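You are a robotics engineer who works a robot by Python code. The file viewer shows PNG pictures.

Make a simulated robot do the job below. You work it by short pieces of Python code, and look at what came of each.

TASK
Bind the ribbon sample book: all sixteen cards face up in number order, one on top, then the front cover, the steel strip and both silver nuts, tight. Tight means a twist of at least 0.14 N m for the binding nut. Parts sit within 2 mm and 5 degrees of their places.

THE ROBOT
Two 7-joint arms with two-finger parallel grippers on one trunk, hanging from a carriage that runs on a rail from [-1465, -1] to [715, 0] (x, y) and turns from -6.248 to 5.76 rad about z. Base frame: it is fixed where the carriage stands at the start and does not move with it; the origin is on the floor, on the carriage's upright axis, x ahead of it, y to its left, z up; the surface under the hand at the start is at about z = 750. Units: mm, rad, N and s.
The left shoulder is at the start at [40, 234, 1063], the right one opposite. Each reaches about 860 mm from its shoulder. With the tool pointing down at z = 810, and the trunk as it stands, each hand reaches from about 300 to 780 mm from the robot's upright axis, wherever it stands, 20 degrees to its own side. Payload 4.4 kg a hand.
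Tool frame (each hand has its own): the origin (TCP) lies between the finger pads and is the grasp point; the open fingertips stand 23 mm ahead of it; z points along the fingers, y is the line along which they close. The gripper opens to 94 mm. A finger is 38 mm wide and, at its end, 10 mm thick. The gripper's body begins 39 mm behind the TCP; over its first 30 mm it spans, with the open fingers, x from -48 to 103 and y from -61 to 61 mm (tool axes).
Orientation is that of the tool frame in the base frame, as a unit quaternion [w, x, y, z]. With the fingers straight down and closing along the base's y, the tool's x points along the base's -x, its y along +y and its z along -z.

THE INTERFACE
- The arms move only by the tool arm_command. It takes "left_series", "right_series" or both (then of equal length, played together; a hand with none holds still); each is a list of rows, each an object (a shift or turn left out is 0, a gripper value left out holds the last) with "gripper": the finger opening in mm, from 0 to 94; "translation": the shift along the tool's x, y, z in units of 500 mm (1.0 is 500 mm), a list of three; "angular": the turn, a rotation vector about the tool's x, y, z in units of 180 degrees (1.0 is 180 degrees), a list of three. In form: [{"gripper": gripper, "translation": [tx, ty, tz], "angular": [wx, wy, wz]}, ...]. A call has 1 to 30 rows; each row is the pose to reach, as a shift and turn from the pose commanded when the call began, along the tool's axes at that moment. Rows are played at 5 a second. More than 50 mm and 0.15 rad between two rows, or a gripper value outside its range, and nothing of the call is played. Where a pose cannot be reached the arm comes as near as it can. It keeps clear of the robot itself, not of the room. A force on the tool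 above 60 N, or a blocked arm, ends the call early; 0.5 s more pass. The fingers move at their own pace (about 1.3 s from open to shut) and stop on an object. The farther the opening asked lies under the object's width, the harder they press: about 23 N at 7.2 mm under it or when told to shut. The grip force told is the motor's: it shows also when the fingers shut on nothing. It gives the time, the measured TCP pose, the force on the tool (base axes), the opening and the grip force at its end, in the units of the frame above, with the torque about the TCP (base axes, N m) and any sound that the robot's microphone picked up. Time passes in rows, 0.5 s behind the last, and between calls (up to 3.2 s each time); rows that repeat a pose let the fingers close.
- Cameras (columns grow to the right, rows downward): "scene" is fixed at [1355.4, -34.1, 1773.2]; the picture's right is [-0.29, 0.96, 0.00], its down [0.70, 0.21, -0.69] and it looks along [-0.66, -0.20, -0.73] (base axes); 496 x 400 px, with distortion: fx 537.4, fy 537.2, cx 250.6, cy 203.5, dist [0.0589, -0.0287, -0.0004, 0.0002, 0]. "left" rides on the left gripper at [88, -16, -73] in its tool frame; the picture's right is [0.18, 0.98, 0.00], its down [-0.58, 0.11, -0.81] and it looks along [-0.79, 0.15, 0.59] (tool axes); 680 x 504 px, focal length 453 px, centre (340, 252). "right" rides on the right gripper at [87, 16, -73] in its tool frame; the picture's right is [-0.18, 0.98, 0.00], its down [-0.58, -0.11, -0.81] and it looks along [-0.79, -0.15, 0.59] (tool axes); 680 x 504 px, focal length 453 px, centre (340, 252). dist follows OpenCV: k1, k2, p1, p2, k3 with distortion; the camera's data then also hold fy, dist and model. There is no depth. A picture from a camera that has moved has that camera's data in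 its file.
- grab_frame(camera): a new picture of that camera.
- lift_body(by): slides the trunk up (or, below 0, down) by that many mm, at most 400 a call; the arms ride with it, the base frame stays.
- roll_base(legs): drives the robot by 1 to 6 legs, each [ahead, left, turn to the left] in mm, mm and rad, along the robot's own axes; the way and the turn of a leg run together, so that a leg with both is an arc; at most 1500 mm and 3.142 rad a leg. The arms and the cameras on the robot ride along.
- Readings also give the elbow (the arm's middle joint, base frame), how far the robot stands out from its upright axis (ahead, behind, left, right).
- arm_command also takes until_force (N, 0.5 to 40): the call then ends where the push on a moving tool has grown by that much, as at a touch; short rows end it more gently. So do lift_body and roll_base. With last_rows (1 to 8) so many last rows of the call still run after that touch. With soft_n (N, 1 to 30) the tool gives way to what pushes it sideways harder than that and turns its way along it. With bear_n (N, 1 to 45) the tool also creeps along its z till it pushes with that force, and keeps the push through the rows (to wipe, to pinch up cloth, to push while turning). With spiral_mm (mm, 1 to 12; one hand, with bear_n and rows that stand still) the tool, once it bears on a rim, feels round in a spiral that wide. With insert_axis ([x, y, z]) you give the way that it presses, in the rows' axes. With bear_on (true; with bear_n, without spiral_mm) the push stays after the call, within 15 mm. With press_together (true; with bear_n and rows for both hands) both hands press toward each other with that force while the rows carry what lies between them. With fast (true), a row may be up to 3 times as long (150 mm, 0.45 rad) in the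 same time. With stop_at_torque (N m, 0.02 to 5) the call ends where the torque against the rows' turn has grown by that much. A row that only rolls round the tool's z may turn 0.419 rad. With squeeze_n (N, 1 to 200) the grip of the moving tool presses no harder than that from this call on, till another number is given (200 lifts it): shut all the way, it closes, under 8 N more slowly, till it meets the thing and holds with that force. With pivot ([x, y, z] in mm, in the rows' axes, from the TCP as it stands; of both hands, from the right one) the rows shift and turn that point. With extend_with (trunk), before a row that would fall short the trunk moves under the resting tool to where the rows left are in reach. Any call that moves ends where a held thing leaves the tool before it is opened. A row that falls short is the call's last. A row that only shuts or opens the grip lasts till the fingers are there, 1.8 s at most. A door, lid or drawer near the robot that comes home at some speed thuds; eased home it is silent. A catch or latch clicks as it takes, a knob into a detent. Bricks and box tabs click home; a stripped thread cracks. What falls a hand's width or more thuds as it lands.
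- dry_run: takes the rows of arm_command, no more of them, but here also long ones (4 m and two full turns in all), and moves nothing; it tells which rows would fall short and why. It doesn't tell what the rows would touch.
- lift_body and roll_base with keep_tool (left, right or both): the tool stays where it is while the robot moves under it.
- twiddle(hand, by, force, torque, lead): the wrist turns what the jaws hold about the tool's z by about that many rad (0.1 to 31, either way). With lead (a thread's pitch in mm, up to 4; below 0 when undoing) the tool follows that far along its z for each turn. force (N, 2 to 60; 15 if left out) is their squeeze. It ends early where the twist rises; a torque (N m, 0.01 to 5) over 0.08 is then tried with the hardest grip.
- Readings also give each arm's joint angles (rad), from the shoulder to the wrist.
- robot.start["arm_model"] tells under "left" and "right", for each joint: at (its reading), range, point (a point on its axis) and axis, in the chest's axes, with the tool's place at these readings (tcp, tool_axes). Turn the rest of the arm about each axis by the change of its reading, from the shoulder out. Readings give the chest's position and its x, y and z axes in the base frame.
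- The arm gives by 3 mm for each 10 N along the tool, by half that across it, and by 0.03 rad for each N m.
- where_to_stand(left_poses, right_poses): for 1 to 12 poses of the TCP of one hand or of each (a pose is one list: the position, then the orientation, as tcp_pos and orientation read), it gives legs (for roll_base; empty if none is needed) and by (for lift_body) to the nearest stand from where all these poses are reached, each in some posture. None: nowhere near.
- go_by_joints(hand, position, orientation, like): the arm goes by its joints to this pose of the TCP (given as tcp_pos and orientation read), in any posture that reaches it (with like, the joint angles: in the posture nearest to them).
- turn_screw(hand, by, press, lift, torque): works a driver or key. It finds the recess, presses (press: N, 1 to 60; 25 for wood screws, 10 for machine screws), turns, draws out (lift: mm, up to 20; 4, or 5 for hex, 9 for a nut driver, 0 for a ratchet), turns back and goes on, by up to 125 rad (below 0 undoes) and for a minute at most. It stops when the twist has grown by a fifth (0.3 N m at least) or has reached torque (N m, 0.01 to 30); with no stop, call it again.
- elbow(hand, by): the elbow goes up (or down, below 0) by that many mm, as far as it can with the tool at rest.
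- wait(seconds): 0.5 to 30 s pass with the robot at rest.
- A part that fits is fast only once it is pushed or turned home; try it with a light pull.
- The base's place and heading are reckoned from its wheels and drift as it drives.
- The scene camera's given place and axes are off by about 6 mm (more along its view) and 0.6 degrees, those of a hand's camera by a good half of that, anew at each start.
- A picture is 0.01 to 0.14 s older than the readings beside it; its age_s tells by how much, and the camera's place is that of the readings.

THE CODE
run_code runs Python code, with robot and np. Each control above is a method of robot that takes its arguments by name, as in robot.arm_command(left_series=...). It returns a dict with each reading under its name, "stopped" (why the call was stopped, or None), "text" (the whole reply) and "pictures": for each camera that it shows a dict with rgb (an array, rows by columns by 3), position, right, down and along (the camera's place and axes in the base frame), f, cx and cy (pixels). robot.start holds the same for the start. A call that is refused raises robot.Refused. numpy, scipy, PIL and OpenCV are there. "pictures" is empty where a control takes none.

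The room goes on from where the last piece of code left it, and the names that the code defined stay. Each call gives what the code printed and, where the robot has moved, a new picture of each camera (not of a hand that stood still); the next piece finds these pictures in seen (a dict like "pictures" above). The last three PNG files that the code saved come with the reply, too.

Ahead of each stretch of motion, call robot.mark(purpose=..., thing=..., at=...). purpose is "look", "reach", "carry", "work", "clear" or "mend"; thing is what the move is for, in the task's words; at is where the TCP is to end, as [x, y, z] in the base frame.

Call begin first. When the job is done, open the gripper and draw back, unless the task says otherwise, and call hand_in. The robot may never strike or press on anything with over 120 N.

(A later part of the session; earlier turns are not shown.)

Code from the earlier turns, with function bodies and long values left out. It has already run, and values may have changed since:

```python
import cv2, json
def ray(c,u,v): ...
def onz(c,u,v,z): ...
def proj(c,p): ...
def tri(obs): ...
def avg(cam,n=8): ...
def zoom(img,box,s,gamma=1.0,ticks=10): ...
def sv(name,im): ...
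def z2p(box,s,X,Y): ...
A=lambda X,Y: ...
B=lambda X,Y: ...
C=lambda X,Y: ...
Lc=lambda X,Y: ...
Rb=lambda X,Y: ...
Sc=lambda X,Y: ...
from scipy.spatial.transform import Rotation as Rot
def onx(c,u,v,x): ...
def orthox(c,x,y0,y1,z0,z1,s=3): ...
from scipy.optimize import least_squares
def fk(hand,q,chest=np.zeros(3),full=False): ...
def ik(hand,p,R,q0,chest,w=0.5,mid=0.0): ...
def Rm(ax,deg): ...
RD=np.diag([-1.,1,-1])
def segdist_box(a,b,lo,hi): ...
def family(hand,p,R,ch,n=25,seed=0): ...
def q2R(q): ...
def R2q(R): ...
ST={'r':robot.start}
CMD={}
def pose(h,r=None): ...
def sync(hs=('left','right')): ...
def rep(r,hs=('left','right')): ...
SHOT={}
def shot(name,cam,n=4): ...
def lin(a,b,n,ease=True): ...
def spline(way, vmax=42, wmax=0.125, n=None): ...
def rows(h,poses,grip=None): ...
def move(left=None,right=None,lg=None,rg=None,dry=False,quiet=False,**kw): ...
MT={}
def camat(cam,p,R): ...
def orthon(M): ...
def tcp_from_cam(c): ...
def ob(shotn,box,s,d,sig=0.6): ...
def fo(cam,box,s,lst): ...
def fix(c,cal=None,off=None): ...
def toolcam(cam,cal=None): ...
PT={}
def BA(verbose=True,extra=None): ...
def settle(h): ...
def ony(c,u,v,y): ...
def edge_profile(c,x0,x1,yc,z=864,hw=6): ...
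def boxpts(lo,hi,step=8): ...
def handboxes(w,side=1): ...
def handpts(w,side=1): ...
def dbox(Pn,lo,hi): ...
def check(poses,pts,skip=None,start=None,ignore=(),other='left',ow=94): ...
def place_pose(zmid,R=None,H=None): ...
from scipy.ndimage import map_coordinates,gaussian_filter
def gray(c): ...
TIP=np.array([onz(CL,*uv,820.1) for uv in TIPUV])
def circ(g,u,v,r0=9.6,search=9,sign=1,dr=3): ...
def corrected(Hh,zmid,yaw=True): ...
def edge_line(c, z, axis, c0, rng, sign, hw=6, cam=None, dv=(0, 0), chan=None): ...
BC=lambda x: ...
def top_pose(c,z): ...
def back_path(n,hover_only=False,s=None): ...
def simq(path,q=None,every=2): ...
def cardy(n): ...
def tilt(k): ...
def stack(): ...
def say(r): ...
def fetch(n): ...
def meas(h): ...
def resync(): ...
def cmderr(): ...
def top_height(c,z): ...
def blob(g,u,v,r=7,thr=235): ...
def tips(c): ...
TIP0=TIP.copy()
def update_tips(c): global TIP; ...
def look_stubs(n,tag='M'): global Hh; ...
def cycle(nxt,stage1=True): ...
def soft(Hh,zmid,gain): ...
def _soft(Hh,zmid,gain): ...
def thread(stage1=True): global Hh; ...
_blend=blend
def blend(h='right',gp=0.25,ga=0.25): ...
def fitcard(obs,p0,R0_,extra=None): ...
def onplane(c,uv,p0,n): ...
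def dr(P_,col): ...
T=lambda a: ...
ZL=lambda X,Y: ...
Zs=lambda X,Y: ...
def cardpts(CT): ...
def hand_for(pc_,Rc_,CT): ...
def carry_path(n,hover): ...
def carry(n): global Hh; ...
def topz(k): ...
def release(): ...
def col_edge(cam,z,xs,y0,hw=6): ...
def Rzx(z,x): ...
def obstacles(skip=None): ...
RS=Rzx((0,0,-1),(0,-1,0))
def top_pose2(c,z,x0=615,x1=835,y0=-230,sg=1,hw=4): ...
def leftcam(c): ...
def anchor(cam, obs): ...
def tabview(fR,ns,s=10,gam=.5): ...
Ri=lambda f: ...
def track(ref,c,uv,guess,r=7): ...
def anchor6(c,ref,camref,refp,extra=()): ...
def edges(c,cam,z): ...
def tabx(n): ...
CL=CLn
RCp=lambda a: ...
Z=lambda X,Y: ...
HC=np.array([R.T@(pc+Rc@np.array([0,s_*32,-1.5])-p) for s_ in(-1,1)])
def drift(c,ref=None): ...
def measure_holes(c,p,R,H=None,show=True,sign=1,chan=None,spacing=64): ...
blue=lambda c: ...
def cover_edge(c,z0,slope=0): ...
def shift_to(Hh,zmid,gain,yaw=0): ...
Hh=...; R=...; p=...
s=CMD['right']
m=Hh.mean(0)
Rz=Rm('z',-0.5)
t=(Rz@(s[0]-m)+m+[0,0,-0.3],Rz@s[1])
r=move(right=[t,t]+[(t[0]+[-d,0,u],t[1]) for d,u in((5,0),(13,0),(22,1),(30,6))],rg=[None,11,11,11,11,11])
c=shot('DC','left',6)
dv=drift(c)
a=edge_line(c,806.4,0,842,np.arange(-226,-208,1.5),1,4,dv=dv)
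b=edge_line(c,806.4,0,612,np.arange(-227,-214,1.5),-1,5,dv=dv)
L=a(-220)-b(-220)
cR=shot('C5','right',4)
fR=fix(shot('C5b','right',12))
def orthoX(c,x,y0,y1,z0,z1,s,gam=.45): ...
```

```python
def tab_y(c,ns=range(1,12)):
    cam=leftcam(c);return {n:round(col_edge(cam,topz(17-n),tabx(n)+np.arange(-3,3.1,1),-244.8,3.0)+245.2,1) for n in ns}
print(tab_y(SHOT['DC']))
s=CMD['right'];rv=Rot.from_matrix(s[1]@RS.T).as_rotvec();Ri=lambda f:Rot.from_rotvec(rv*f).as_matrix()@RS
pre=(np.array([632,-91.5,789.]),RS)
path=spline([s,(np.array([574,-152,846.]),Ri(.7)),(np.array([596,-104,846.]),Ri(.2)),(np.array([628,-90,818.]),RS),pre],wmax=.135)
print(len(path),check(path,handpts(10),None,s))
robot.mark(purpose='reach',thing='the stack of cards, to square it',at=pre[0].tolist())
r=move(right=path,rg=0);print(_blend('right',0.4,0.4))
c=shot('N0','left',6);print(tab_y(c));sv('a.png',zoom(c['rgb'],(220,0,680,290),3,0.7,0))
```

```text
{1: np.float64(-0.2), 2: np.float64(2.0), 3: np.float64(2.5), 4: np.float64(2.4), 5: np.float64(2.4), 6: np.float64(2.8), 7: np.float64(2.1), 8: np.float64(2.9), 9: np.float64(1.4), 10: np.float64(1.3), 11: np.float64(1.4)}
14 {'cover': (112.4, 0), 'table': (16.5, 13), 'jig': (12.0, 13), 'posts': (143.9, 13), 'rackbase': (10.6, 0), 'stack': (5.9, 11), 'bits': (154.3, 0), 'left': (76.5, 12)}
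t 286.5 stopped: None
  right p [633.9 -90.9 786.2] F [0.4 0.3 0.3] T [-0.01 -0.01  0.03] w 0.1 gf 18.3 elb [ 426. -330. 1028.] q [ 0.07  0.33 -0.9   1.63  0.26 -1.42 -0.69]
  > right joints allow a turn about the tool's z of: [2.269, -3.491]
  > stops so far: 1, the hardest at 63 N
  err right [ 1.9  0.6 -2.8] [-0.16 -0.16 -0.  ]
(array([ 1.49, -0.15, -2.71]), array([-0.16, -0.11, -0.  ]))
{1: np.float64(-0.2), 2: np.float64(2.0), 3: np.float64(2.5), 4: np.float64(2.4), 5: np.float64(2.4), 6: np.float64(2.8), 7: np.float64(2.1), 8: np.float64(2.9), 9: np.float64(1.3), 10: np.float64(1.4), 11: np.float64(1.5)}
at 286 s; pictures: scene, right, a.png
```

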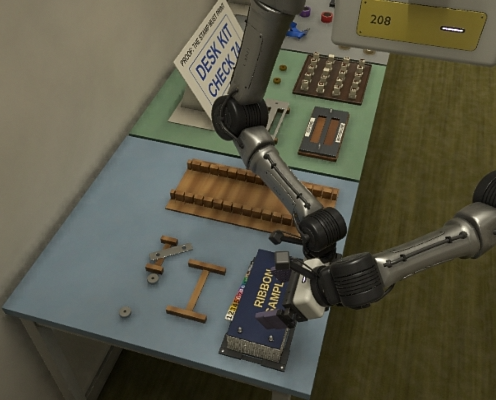

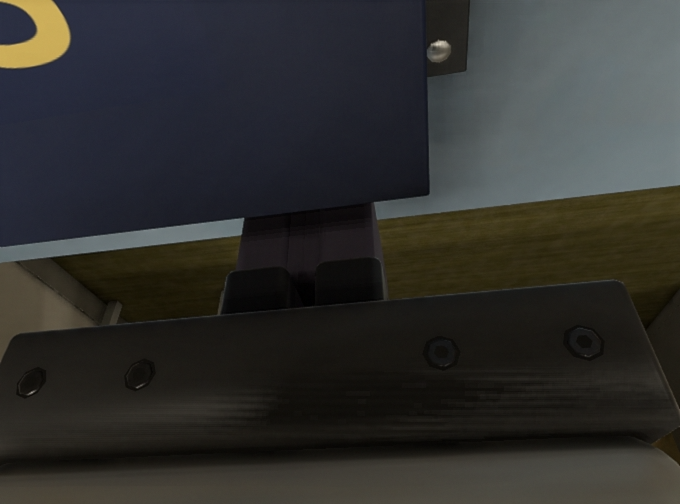

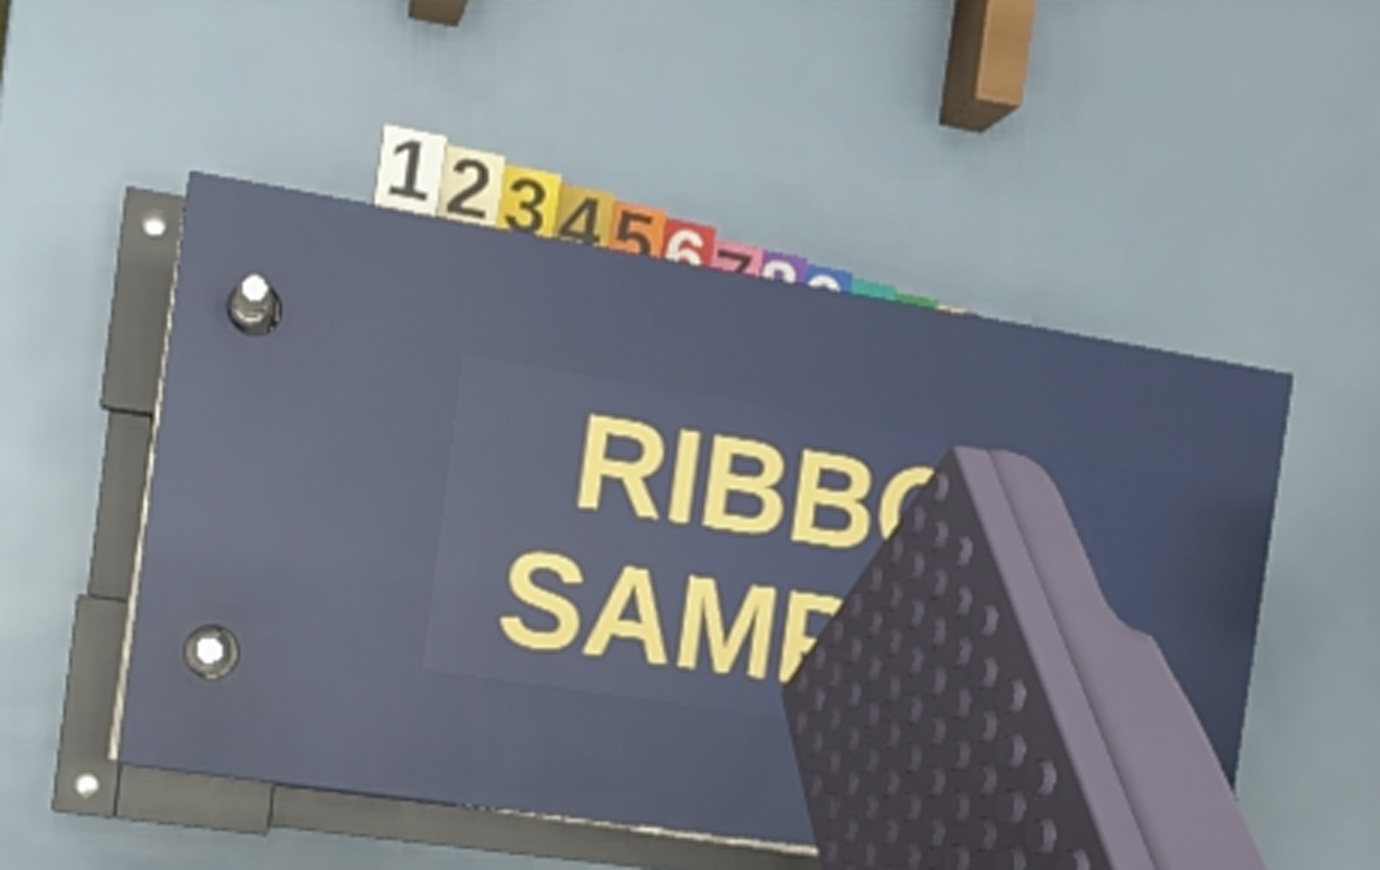

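```python
def tab_y(c,ns=range(1,12)):
    cam=leftcam(c);im=cam['rgb'].astype(float);out={}
    for n in ns:
        ys=np.arange(-250,-240,.1);acc=0;z=topz(17-n)
        for x in tabx(n)+np.arange(-3,3.1,1):
            uv=proj(cam,np.c_[np.full_like(ys,x),ys,np.full_like(ys,z)]);acc=acc+np.stack([map_coordinates(im[...,k],[uv[:,1],uv[:,0]],order=1) for k in range(3)],1)/7
        d=np.linalg.norm(np.gradient(gaussian_filter(acc,(3,0)),axis=0),axis=1)
        pk=[i for i in range(2,len(d)-2) if d[i]>=d[i-1] and d[i]>d[i+1] and d[i]>0.3*d.max()]
        out[n]=float(round(ys[pk[0]]+245.2,1))
    return out
print(tab_y(c))
robot.mark(purpose='work',thing='the stack of cards, squaring it',at=[632,-99,788])
s=CMD['right'];r=move(right=[(s[0]+[0,-d,0],s[1]) for d in(2,3.5,4.5,5.3,6.1,6.9,7.7,8.5)],until_force=2.5)
c=shot('N1','left',6);print(tab_y(c));cover_edge(c,806.4);update_tips(c);print(TIP-TIP0)
```

```text
{1: -0.2, 2: -0.0, 3: 0.3, 4: 0.5, 5: 0.6, 6: 0.9, 7: 2.1, 8: 1.3, 9: 1.3, 10: 1.4, 11: 1.5}
t 288.8 stopped: stopped in row 8 (right hand): the force on the tool changed by as much as was asked; the commanded pose now lies on the row's line, as far along as the tool got
  right p [632.9 -99.5 788.9] F [-0.1  0.7  1.1] T [-0.01  0.   -0.01] w 0.1 gf 18.1 elb [ 421. -340. 1028.] q [ 0.07  0.35 -0.89  1.65  0.27 -1.42 -0.69]
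  > right joints allow a turn about the tool's z of: [2.269, -3.491]
  > stops so far: 1, the hardest at 63 N
  > stopped in row 8 (right hand): the force on the tool changed by as much as was asked; the commanded pose now lies on the row's line, as far along as the tool got
{1: -0.6, 2: -0.5, 3: -0.4, 4: -0.3, 5: -0.4, 6: -0.2, 7: 0.7, 8: 1.1, 9: 1.2, 10: 1.1, 11: 1.4}
cover long edge off by (holes, middle, far end) [-0.29 -1.16 -2.17]
[[0.69 0.12 0.  ]
 [0.89 0.35 0.  ]]
at 289 s; pictures: scene, right
```

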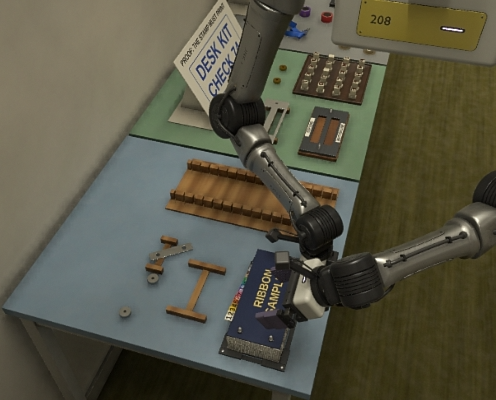

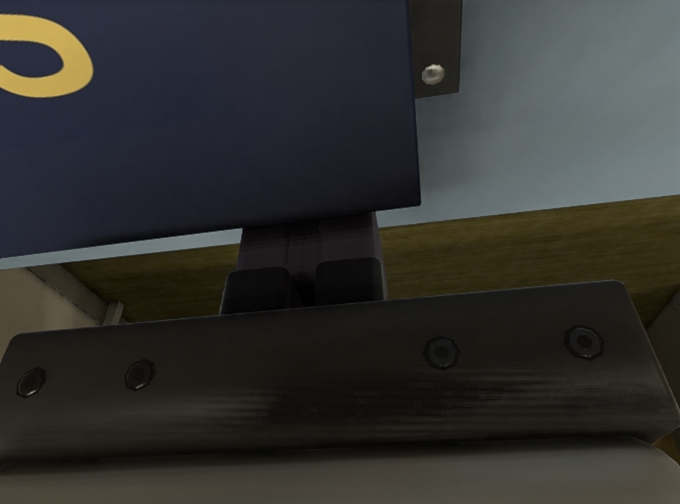

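```python
p,R=meas('right');CMD['right']=(p,Rot.from_matrix([R,RS]).mean().as_matrix());s=CMD['right']
pre=(np.array([630,-258.,822.]),RS)
path=spline([s,(s[0]+[0,7,6],RS),(np.array([632,-96,838.]),RS),(np.array([631,-130,848.]),RS),(np.array([630,-235,846.]),RS),(np.array([630,-259,834.]),RS),pre],vmax=36)
print(len(path),check(path[1:],handpts(1),None,path[0]))
robot.mark(purpose='reach',thing='front cover, to square it',at=pre[0].tolist())
r=move(right=path);print(_blend('right',0.5,0.5))
robot.mark(purpose='work',thing='front cover, squaring it',at=[630,-249.5,822])
s=CMD['right'];t=(np.array([630,-249.8,822.]),s[1]);r=move(right=lin(s,t,5,False))
c=shot('N2','left',6);print(tab_y(c))
def cover_edge(c,z0,slope=0,x0=640):
    dv=drift(c);out=[]
    for x in np.r_[np.arange(x0,780,5),np.arange(812,838,4)]:
        z=z0+slope*(827-x);a=edge_line(c,z,1,-229.5,np.arange(x-2,x+2.1,1),1,4,dv=dv,chan=np.clip(200-np.abs(c['rgb'].astype(float)-c['rgb'][150,400]).sum(2),0,200));out.append((x,a(x)))
    out=np.array(out);f=least_squares(lambda k:k[0]+k[1]*(out[:,0]-827)-out[:,1],[-229,0],loss='cauchy',f_scale=.3).x
    print('cover long edge off by (holes, middle, far end)',np.array([f[0]+f[1]*(x-827)+55-BC(x) for x in(826,726,611)]));return f
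for nm in('DC','N1','N2'): cover_edge(SHOT[nm],806.4,0,665)
sv('a.png',zoom(c['rgb'],(220,0,680,290),3,0.7,0))
```

```text
9 {'cover': (36.2, 7), 'table': (34.0, 0), 'jig': (29.5, 0), 'posts': (145.7, 0), 'rackbase': (110.2, 0), 'stack': (1.5, 1), 'bits': (123.8, 7), 'left': (69.9, 1)}
t 291.1 stopped: None
  right p [ 629.3 -257.9  822.1] F [0.6 0.8 1.2] T [-0.02 -0.01 -0.04] w 0.1 gf 17.8 elb [ 395. -463. 1090.] q [-0.03  0.7  -0.73  1.84  0.49 -1.33 -0.81]
  > right joints allow a turn about the tool's z of: [3.316, -3.316]
  > stops so far: 1, the hardest at 63 N
  err right [-0.7  0.1  0.1] [-0.16 -0.16  0.  ]
(array([-0.87, -0.3 ,  0.28]), array([-0.11, -0.17, -0.04]))
t 292.5 stopped: None
  right p [ 629.9 -250.   821.6] F [ 0.3 -0.7  0.3] T [ 0.04  0.01 -0.02] w 0.1 gf 18.4 elb [ 394. -454. 1082.] q [-0.03  0.68 -0.73  1.84  0.47 -1.35 -0.81]
  > right joints allow a turn about the tool's z of: [3.142, -3.316]
  > stops so far: 1, the hardest at 63 N
  err right [-0.1 -0.2 -0.4] [-0.19 -0.16  0.02]
{1: -0.6, 2: -0.5, 3: -0.4, 4: -0.3, 5: -0.3, 6: -0.2, 7: 0.7, 8: 1.1, 9: 1.2, 10: 1.2, 11: 1.4}
cover long edge off by (holes, middle, far end) [-0.24  0.02  0.33]
cover long edge off by (holes, middle, far end) [-0.24 -1.23 -2.37]
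cover long edge off by (holes, middle, far end) [-0.15 -0.71 -1.36]
at 292 s; pictures: scene, right, a.png
```

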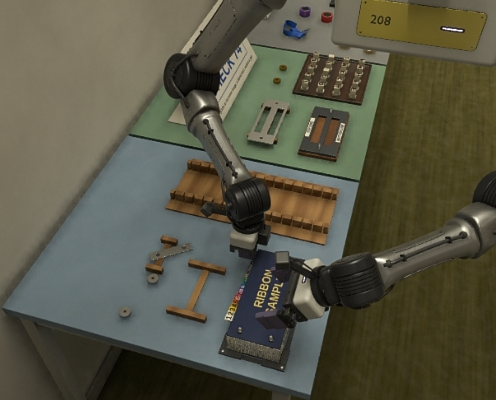

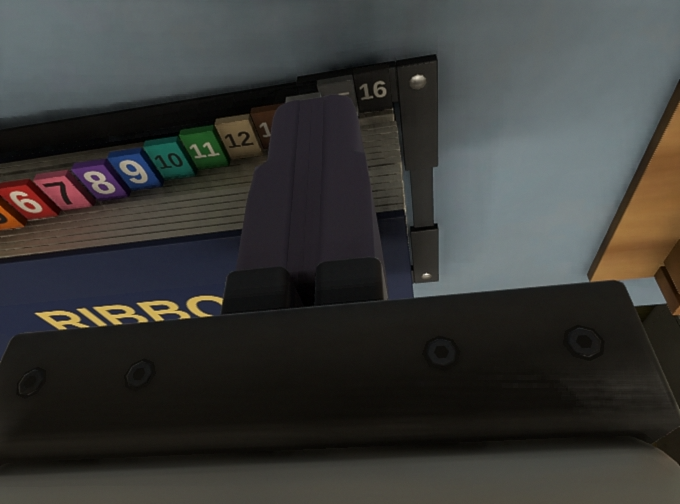

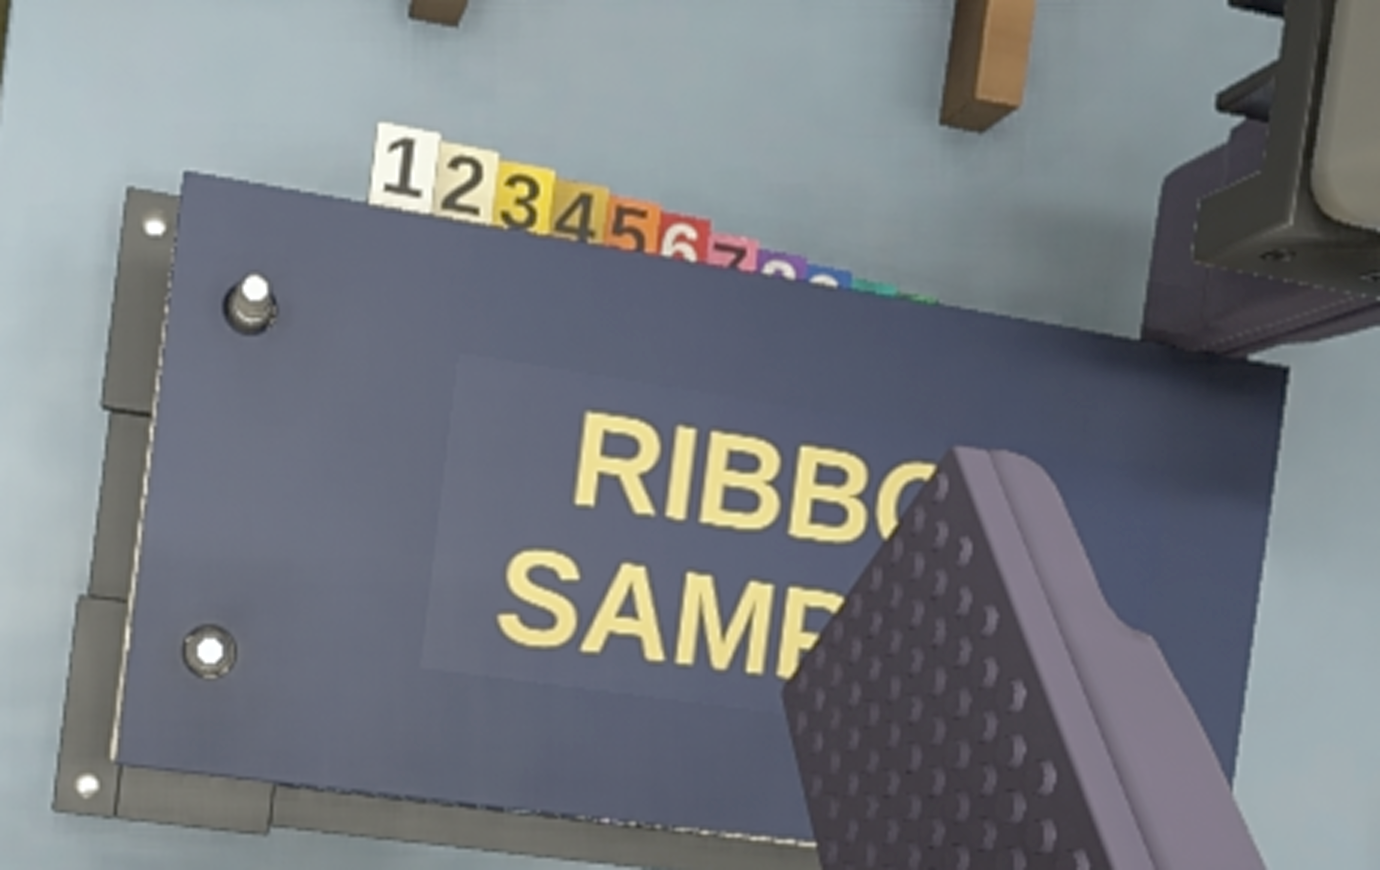

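```python
s=CMD['right'];r=move(right=[(s[0]+[0,d,0],s[1]) for d in(0.8,1.6,1.6,-3,-9)],quiet=True)
c=shot('N3','left',6);print(tab_y(c));cover_edge(c,806.4,0,665)
sh1,sh2=PT['sh1'],PT['sh2'];d=(sh1-sh2)[:2];d/=np.linalg.norm(d);mid=(sh1+sh2)/2
RSt=Rzx((0,0,-1),(-d[0],-d[1],0));hov=(np.r_[mid[:2]-47*d,812],RSt)
s=CMD['right'];rv=Rot.from_matrix(s[1]@RSt.T).as_rotvec();Ri=lambda f:Rot.from_rotvec(rv*f).as_matrix()@RSt;print(np.degrees(rv))
path=spline([s,(s[0]+[0,-30,16],Ri(.88)),(np.array([618,-360,836.]),Ri(.35)),hov],wmax=.14)
print(len(path),check(path,handpts(36),None,s));simq(path,every=6)
robot.mark(purpose='reach',thing='steel strip',at=[float(hov[0][0].round()),float(hov[0][1].round()),772])
r=move(right=path,rg=[0,0]+[36]*(len(path)-2));print(_blend('right',0.5,0.5))
cR=shot('T0','right',6);sv('a.png',zoom(cR['rgb'],(100,0,580,330),3,0.7,20))
```

```text
{1: -0.5, 2: -0.4, 3: -0.3, 4: -0.2, 5: -0.3, 6: -0.2, 7: 0.9, 8: 1.1, 9: 1.2, 10: 1.2, 11: 1.3}
cover long edge off by (holes, middle, far end) [-0.14  0.14  0.46]
[ -0.13   0.03 141.06]
20 {'cover': (25.5, 19), 'table': (39.5, 19), 'jig': (46.2, 0), 'posts': (152.0, 0), 'rackbase': (70.1, 19), 'stack': (6.0, 0), 'bits': (26.0, 19), 'left': (97.9, 0)}
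[ 630. -265.  826.] [-0.05  0.7  -0.7   1.85  0.49 -1.34 -0.79] 0.0 [ 388. -461. 1088.] 143
[ 627. -322.  838.] [-0.21  0.68 -0.39  1.87  0.51 -1.38 -0.24] 0.0 [ 343. -459. 1088.] 148
[ 618. -362.  836.] [-0.33  0.53 -0.11  1.84  0.46 -1.44  0.29] 0.0 [ 304. -420. 1069.] 140
[ 611. -400.  814.] [-0.33  0.34  0.15  1.74  0.37 -1.45  0.76] 0.0 [ 293. -363. 1045.] 116
[ 610. -402.  812.] [-0.33  0.32  0.16  1.73  0.36 -1.45  0.79] 0.0 [ 293. -359. 1043.] 114
t 298.1 stopped: None
  right p [ 612.3 -402.5  812.1] F [ 0.4 -0.1 -1.1] T [ 0.03 -0.01 -0.02] w 36.1 gf 0.0 elb [ 296. -362. 1043.] q [-0.33  0.34  0.15  1.72  0.37 -1.44  0.8 ]
  > right joints allow a turn about the tool's z of: [2.094, -4.712]
  > stops so far: 1, the hardest at 63 N
  err right [ 2.29 -0.02  0.1 ] [0.31 0.11 0.16]
(array([ 2.66, -0.28, -0.21]), array([0.26, 0.13, 0.13]))
at 298 s; pictures: scene, right, a.png
```

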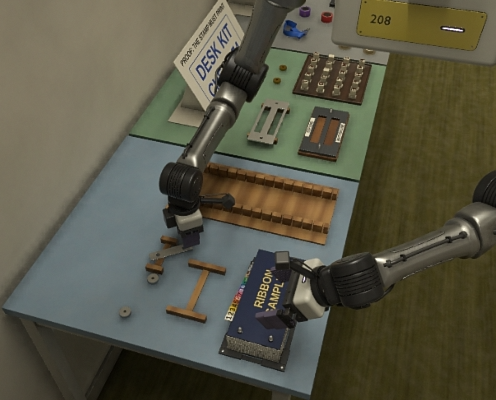

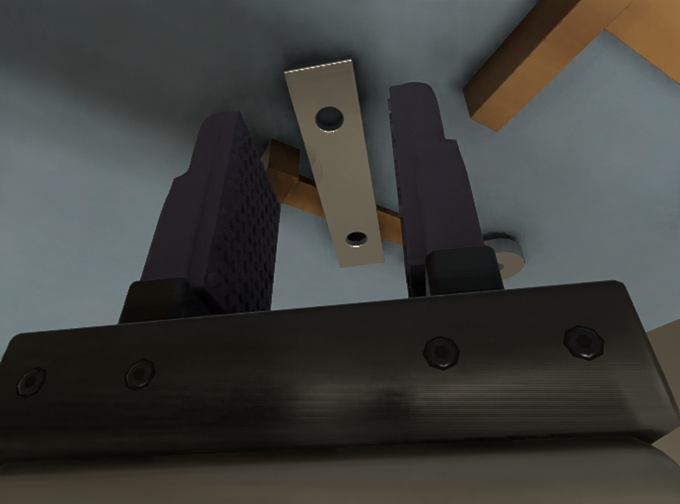

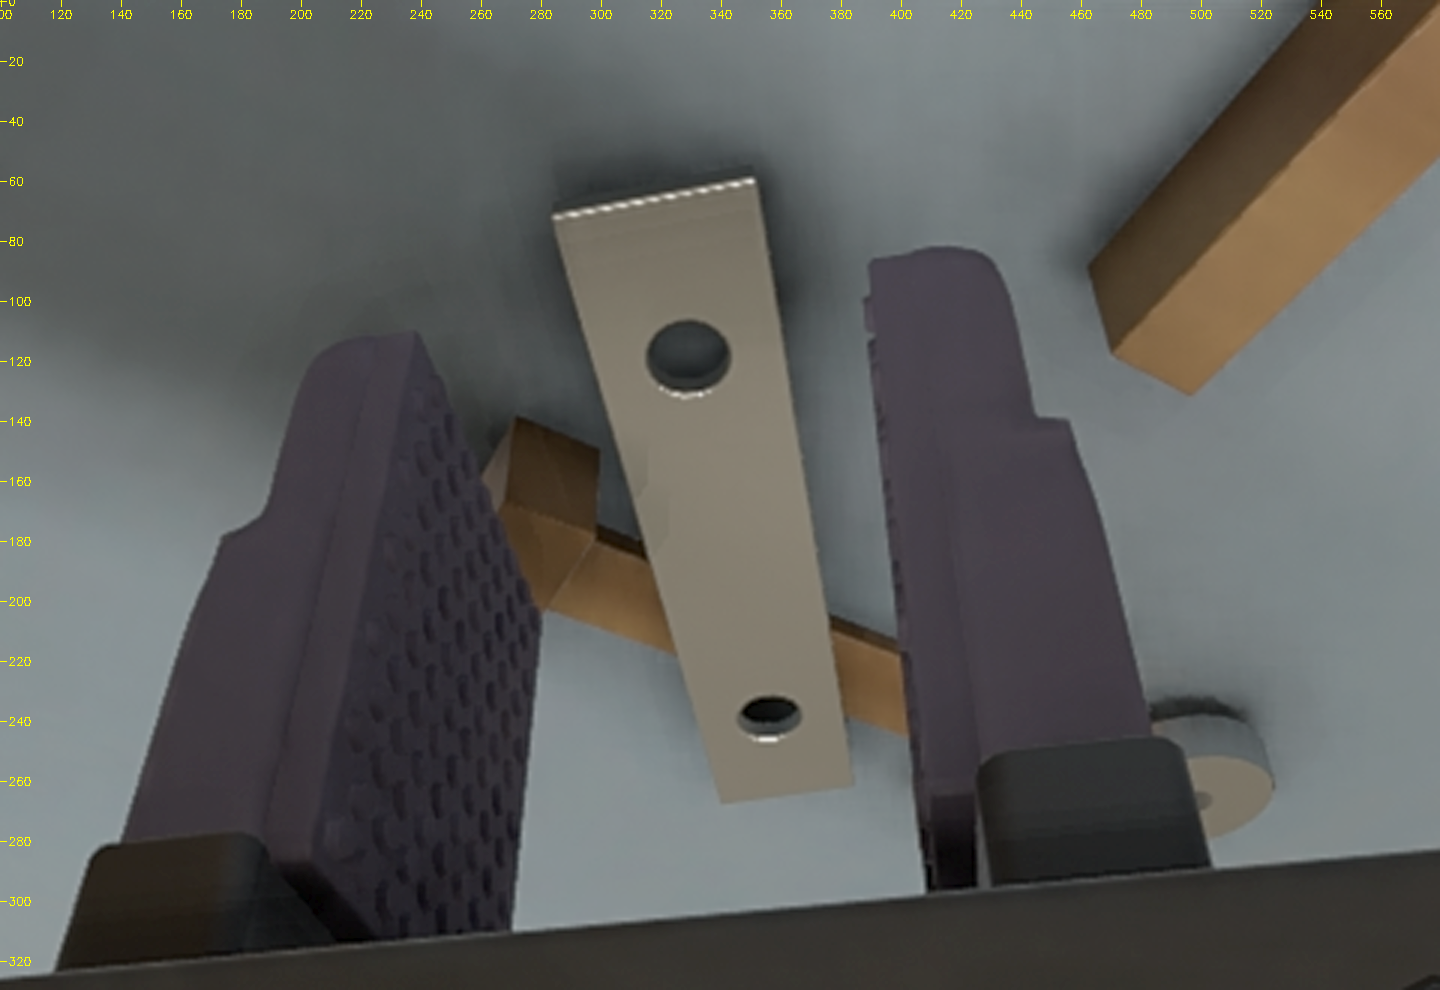

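```python
fR=fix(cR);Z=lambda X,Y:np.array(z2p((100,0),3,X,Y));f2=fix(SHOT['R2']);Z2=lambda X,Y:np.array(z2p((120,0),3.6,X,Y))
def fitstrip():
    def f(x):
        R=Rot.from_rotvec(x[3:6]).as_matrix()@Rm('z',np.degrees(np.arctan2(d[1],d[0])));L,W=x[6:8];P_=lambda a,b:R@[a,b,0]+x[:3]
        e=[proj(fR,P_(-32,0))-Z(689,359),proj(fR,P_(32,0))-Z(770,718),proj(fR,P_(-L/2,-W/2))-Z(553,217),proj(fR,P_(-L/2,W/2))-Z(756,180),proj(fR,P_(L/2,-W/2))-Z(722,803),proj(fR,P_(L/2,W/2))-Z(853,785)]
        return np.r_[np.ravel(e),(R[:,1][2])/.03]
    s=least_squares(f,np.r_[mid,0,0,0,100,22]);print(s.x,s.fun.round(1));return s.x[:3],Rot.from_rotvec(s.x[3:6]).as_matrix()@Rm('z',np.degrees(np.arctan2(d[1],d[0]))),s.x[6:8]
ps,Rs_,(SL,SW)=fitstrip();print('ends top z',(ps-Rs_[:,0]*SL/2),(ps+Rs_[:,0]*SL/2),Rs_)
blk=[onz(fR,*Z(*a),z) for a,z in(((517,417),749.5),((600,448),749.5),((503,503),763.5),((596,540),763.5),((598,527),749.5))]
for b in blk: print(b,'in strip frame',(Rs_.T@(b-ps))[:2])
print(tcp_from_cam(cR)[0],meas('right')[0],CMD['right'][0])
```

```text
[ 638.83 -438.66  758.08   -0.04   -0.01   -0.    102.9    21.23] [ 0.1 -0.1 -0.  -0.2 -0.2 -0.2  0.   0.3  0.1 -0.4  0.   0.5 -0.7]
ends top z [ 606.7  -398.51  756.21] [ 670.95 -478.81  759.96] [[ 0.62  0.78 -0.01]
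 [-0.78  0.62  0.04]
 [ 0.04 -0.02  1.  ]]
[ 606.62 -436.89  749.5 ] in strip frame [-21.8  -23.86]
[ 617.81 -436.45  749.5 ] in strip frame [-15.16 -14.84]
[ 606.74 -438.39  763.5 ] in strip frame [-20.05 -25.01]
[ 619.06 -438.64  763.5 ] in strip frame [-12.16 -15.54]
[ 623.39 -449.21  749.5 ] in strip frame [ -1.72 -18.45]
[ 613.04 -403.03  811.49] [ 612.67 -402.76  811.79] [ 611.34 -402.62  811.9 ]
at 298 s; pictures: none, as the robot has not moved
```

```python
d=Rs_[:2,0]/np.linalg.norm(Rs_[:2,0]);RSt=Rzx((0,0,-1),(-d[0],-d[1],0))
pcam,Rcam=tcp_from_cam(cR);g=np.r_[ps[:2]-45.5*d,0]+(CMD['right'][0]-meas('right')[0])*[1,1,0]*0.5;s=CMD['right']
robot.mark(purpose='reach',thing='steel strip',at=[float(g[0].round()),float(g[1].round()),772])
r=move(right=lin(s,(g+[0,0,783],RSt),3),rg=32,quiet=True)
cR=shot('T1','right',3);sv('a.png',zoom(cR['rgb'],(150,0,530,330),3,0.6,20))
fR=fix(cR);p,R=tcp_from_cam(cR);print(p)
```

```text
[ 611.2  -403.23  784.43]
at 299 s; pictures: scene, right, a.png
```

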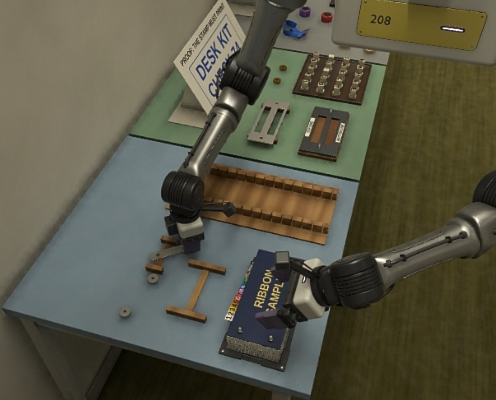

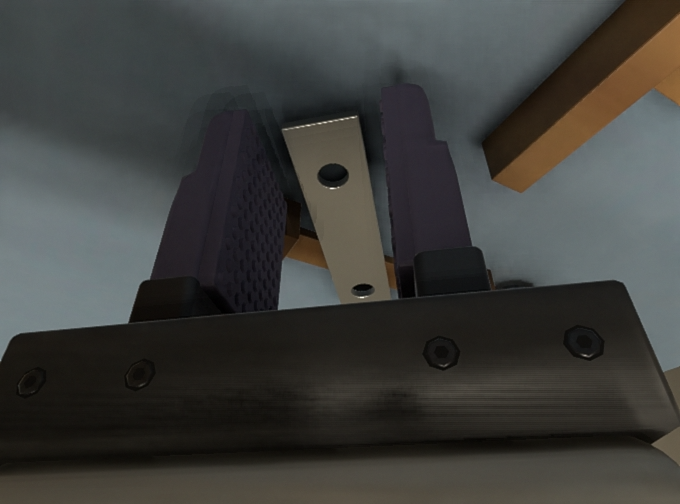

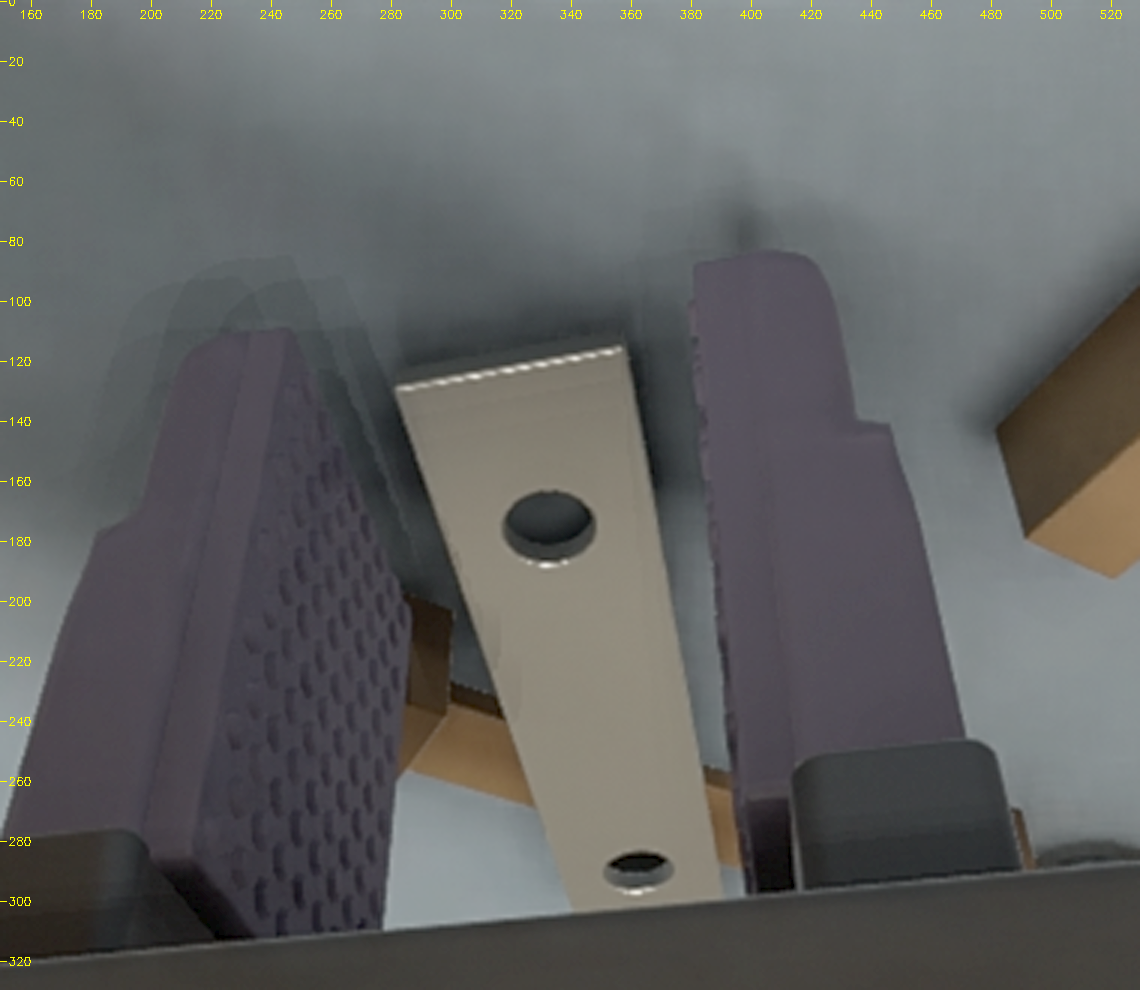

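```python
s=CMD['right'];dn=[(s[0]-[0,0,z],s[1]) for z in(3,6,8,9.5,11,12.5,14)];b=dn[-1][0]
r=move(right=dn+[(b+[0,0,0.3],s[1])]*3,rg=[32]*8+[0,0],until_force=2.5,last_rows=3)
p,R=meas('right');print(p);CMD['right']=(p.copy(),s[1]);cR=shot('T2','right',3)
if 17<r['right_gripper_width']<24:
    robot.mark(purpose='carry',thing='steel strip',at=[827,-219,829])
    s=CMD['right'];r=move(right=[(s[0]+[0,0,z],s[1]) for z in(4,14,30,45)]);print(_blend('right',0.4,0.4))
c3=shot('T3','right',5)
sv('a.png',np.hstack([zoom(cR['rgb'],(220,60,460,330),3,0.6,20),zoom(c3['rgb'],(220,60,460,330),3,0.6,20)]))
```

```text
t 302.4 stopped: None
  right p [ 609.5 -403.3  772.8] F [0.7 1.1 2.8] T [ 0.02 -0.04  0.02] w 21.2 gf 23.2 elb [ 306. -354. 1040.] q [-0.3   0.32  0.14  1.59  0.35 -1.33  0.78]
  > right joints allow a turn about the tool's z of: [2.269, -4.712]
  > a touch in row 8; it went on from row 9
  > stops so far: 1, the hardest at 63 N
  err right [-0.23 -0.24  3.5 ] [-0.  0.  0.]
[ 609.75 -403.08  773.23]
t 303.5 stopped: None
  right p [ 609.5 -402.8  816.5] F [ 0.6 -0.7 -0.1] T [ 0.06 -0.03 -0.02] w 21.2 gf 22.7 elb [ 291. -362. 1045.] q [-0.34  0.34  0.17  1.75  0.37 -1.45  0.81]
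  > right joints allow a turn about the tool's z of: [2.094, -4.712]
  > stops so far: 1, the hardest at 63 N
  err right [-0.25  0.28 -1.73] [-0.05  0.15 -0.1 ]
(array([-0.09,  0.01, -1.84]), array([-0.01,  0.13, -0.14]))
at 304 s; pictures: scene, right, a.png
```

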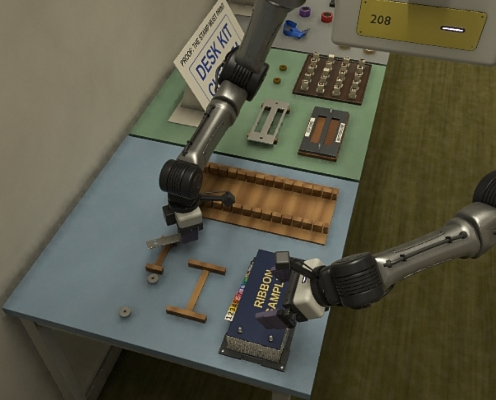

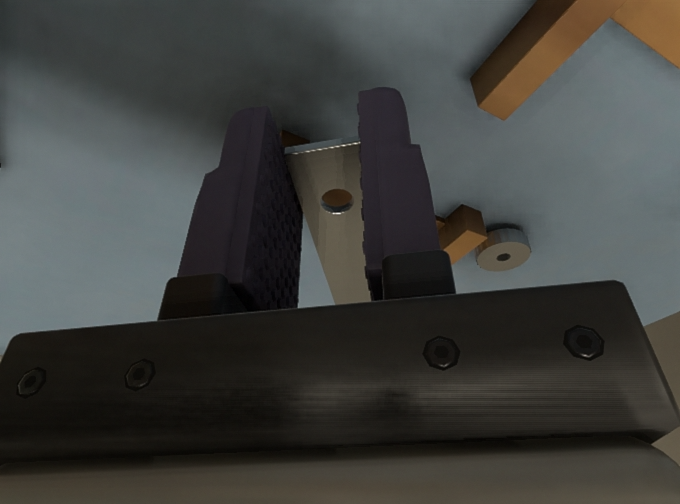

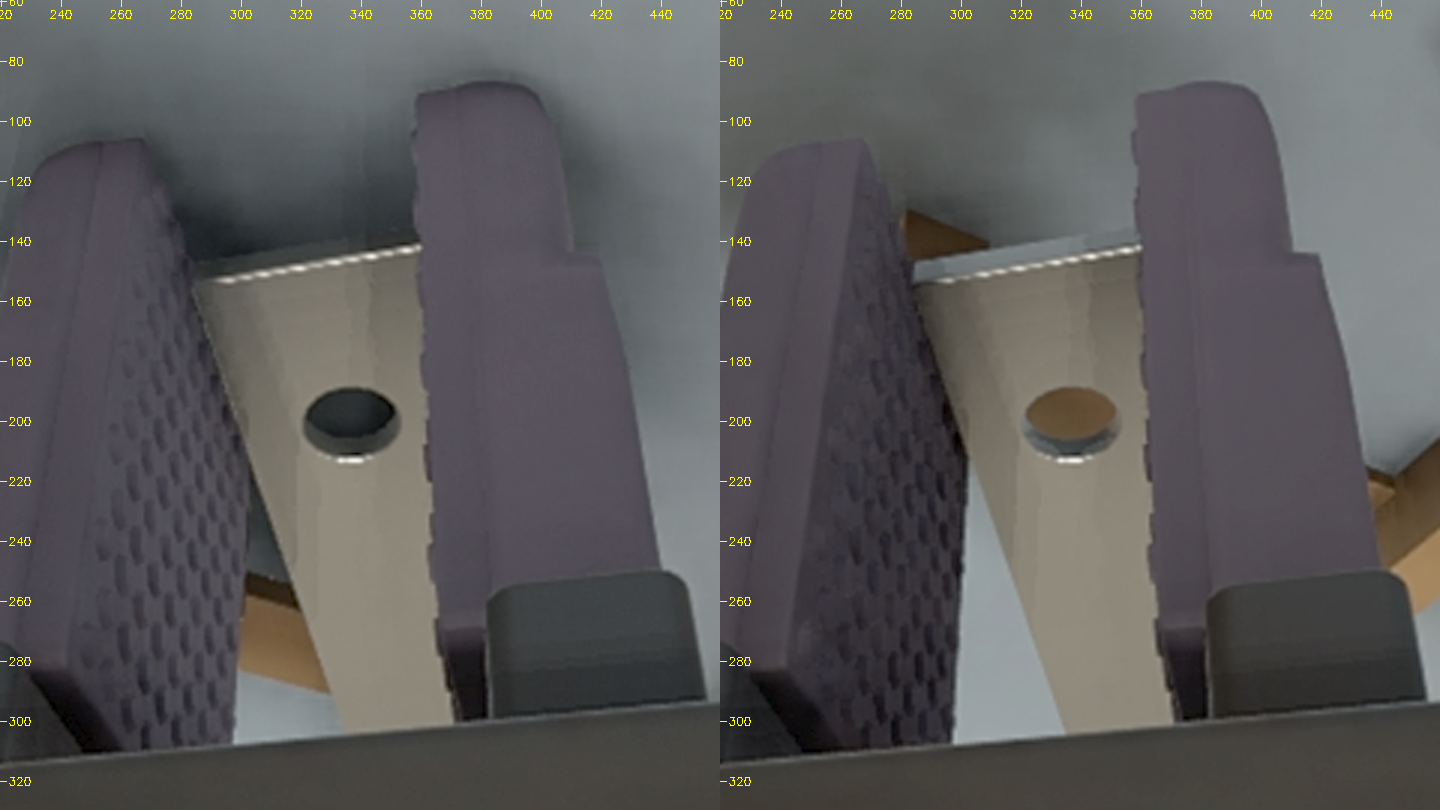

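```python
tc=toolcam('right');hn=onz(tc,*z2p((220,60),3,1071-720,424),19.4);print('near hole in tool',hn,onz(tc,*z2p((220,60),3,300,262),20.2))
ds=np.array([-np.cos(.04),0,-np.sin(.04)]);HS=np.array([hn+[0,0,1.5],hn+[0,0,1.5]+64*ds]);HS[:,1]=hn[1]*0.5
RPs=RS@Rm('y',2.3);print(RPs@ds)
RV2=Rm('x',-80)@Rm('z',90)@RD;pv2=np.array([826,0,1003.])-RV2@MT['left'][0]
c=fix(dict(camat('left',pv2,RV2),cam='left'));print(pv2,proj(c,TIP),proj(c,np.array([[841,-229,806],[841,-119,806],[849,-111,753.]])))
def strip_pose(z): return np.r_[TIP.mean(0)[:2],z]-RPs@HS.mean(0),RPs
hv=strip_pose(832.)
s=CMD['right'];rv=Rot.from_matrix(s[1]@RPs.T).as_rotvec();Ri=lambda f:Rot.from_rotvec(rv*f).as_matrix()@RPs
midp=(np.array([790,-290,872.]),RPs)
pr=spline([s,(np.array([650,-385,850.]),Ri(.75)),midp],wmax=.14)
p,R=meas('left');CMD['left']=(0.5*(p+CMD['left'][0]),Rot.from_matrix([R,CMD['left'][1]]).mean().as_matrix())
pl=spline([CMD['left'],(pv2,RV2)],n=10);pl+=[pl[-1]]*(len(pr)-10)
STP=boxpts(np.array([hn[0]-85,-11,16.]),np.array([hn[0]+21,11,23.]))
print(len(pr),hv[0],check(pr,np.vstack([handpts(21),STP]),None,s));move(left=pl,right=pr,dry=True)
sav=CMD['left'];CMD['left']=(pv2,RV2);print(check([hv,strip_pose(809.5)],handpts(34),None,midp));
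nutp=[(np.r_[TIP[1,:2],835.],RS@Rm('z',a)) for a in range(0,361,20)];print(check(nutp,handpts(36),None,nutp[0]));CMD['left']=sav
```

```text
near hole in tool [-15.12  -0.18  19.4 ] [ 5.41 -0.93 20.2 ]
[ 0.  1. -0.]
[810.7  -55.99 904.18] [[304.28  68.43]
 [295.02 158.27]] [[281.42  55.69]
 [261.15 207.04]
 [243.81 262.14]]
20 [ 826.67 -220.1   853.49] {'cover': (32.9, 0), 'table': (46.1, 0), 'jig': (88.5, 13), 'posts': (30.3, 17), 'rackbase': (79.1, 0), 'stack': (36.4, 14), 'bits': (32.8, 0), 'left': (74.5, 19)}
every row is in reach
{'cover': (63.1, 1), 'table': (57.8, 1), 'jig': (53.3, 1), 'posts': (12.5, 1), 'rackbase': (274.4, 0), 'stack': (0.5, 1), 'bits': (171.0, 0), 'left': (88.3, 1)}
{'cover': (119.2, 12), 'table': (62.5, 0), 'jig': (58.0, 0), 'posts': (11.9, 17), 'rackbase': (241.5, 4), 'stack': (5.2, 0), 'bits': (228.3, 1), 'left': (0.0, 6)}
at 304 s; pictures: scene
```

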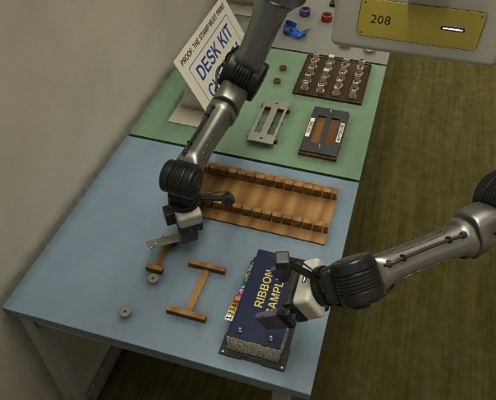

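```python
RV2=Rm('x',-83)@Rm('z',90)@RD;pv2=np.array([826,56,1040.])-RV2@MT['left'][0]
c=fix(dict(camat('left',pv2,RV2),cam='left'));print(pv2,proj(c,TIP))
sav=CMD['left'];CMD['left']=(pv2,RV2);print(check(nutp,handpts(36),None,nutp[0]));CMD['left']=sav
pl=spline([CMD['left'],(pv2,RV2)],n=10);pl+=[pl[-1]]*(len(pr)-10)
robot.mark(purpose='carry',thing='steel strip',at=[827,-220,831])
r=move(left=pl,right=pr);print(_blend('right',0.4,0.4))
cL=shot('L4','left',8);cR=shot('T4','right',5)
sv('a.png',zoom(cL['rgb'],(220,60,400,280),5,0.7,10));sv('b.png',zoom(cR['rgb'],(150,0,600,330),2.5,0.6,20))
```

```text
[810.7   -5.09 944.24] [[300.79  79.9 ]
 [293.69 147.96]]
{'cover': (119.2, 12), 'table': (62.5, 0), 'jig': (58.0, 0), 'posts': (11.9, 17), 'rackbase': (241.5, 4), 'stack': (5.2, 0), 'bits': (228.3, 1), 'left': (8.6, 9)}
t 308.0 stopped: None
  left p [808.3  -6.7 944.2] F [-0.2 -0.4 -0.1] T [ 0.01 -0.02  0.02] w 93.9 gf 0.0 elb [ 520.  282. 1046.] q [ 0.32  0.18 -0.57  1.22  1.83 -1.1   1.45]
  right p [ 788.9 -289.1  872.3] F [0.  0.  0.3] T [-0.02  0.01 -0.01] w 21.2 gf 22.3 elb [ 503. -437. 1098.] q [ 0.34  0.62 -0.71  1.56  0.66 -1.47 -1.  ]
  > left joints allow a turn about the tool's z of: [4.363, -1.571]
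  > right joints allow a turn about the tool's z of: [4.189, -2.269]
  > stops so far: 1, the hardest at 63 N
  err left [-2.4  -1.61 -0.04] [-0.   -0.36  0.21]
  err right [-1.1  0.9  0.3] [-0.13 -0.   -0.08]
(array([-1.67,  0.67,  0.23]), array([-0.09,  0.01, -0.07]))
at 308 s; pictures: scene, right, left, a.png, b.png
```

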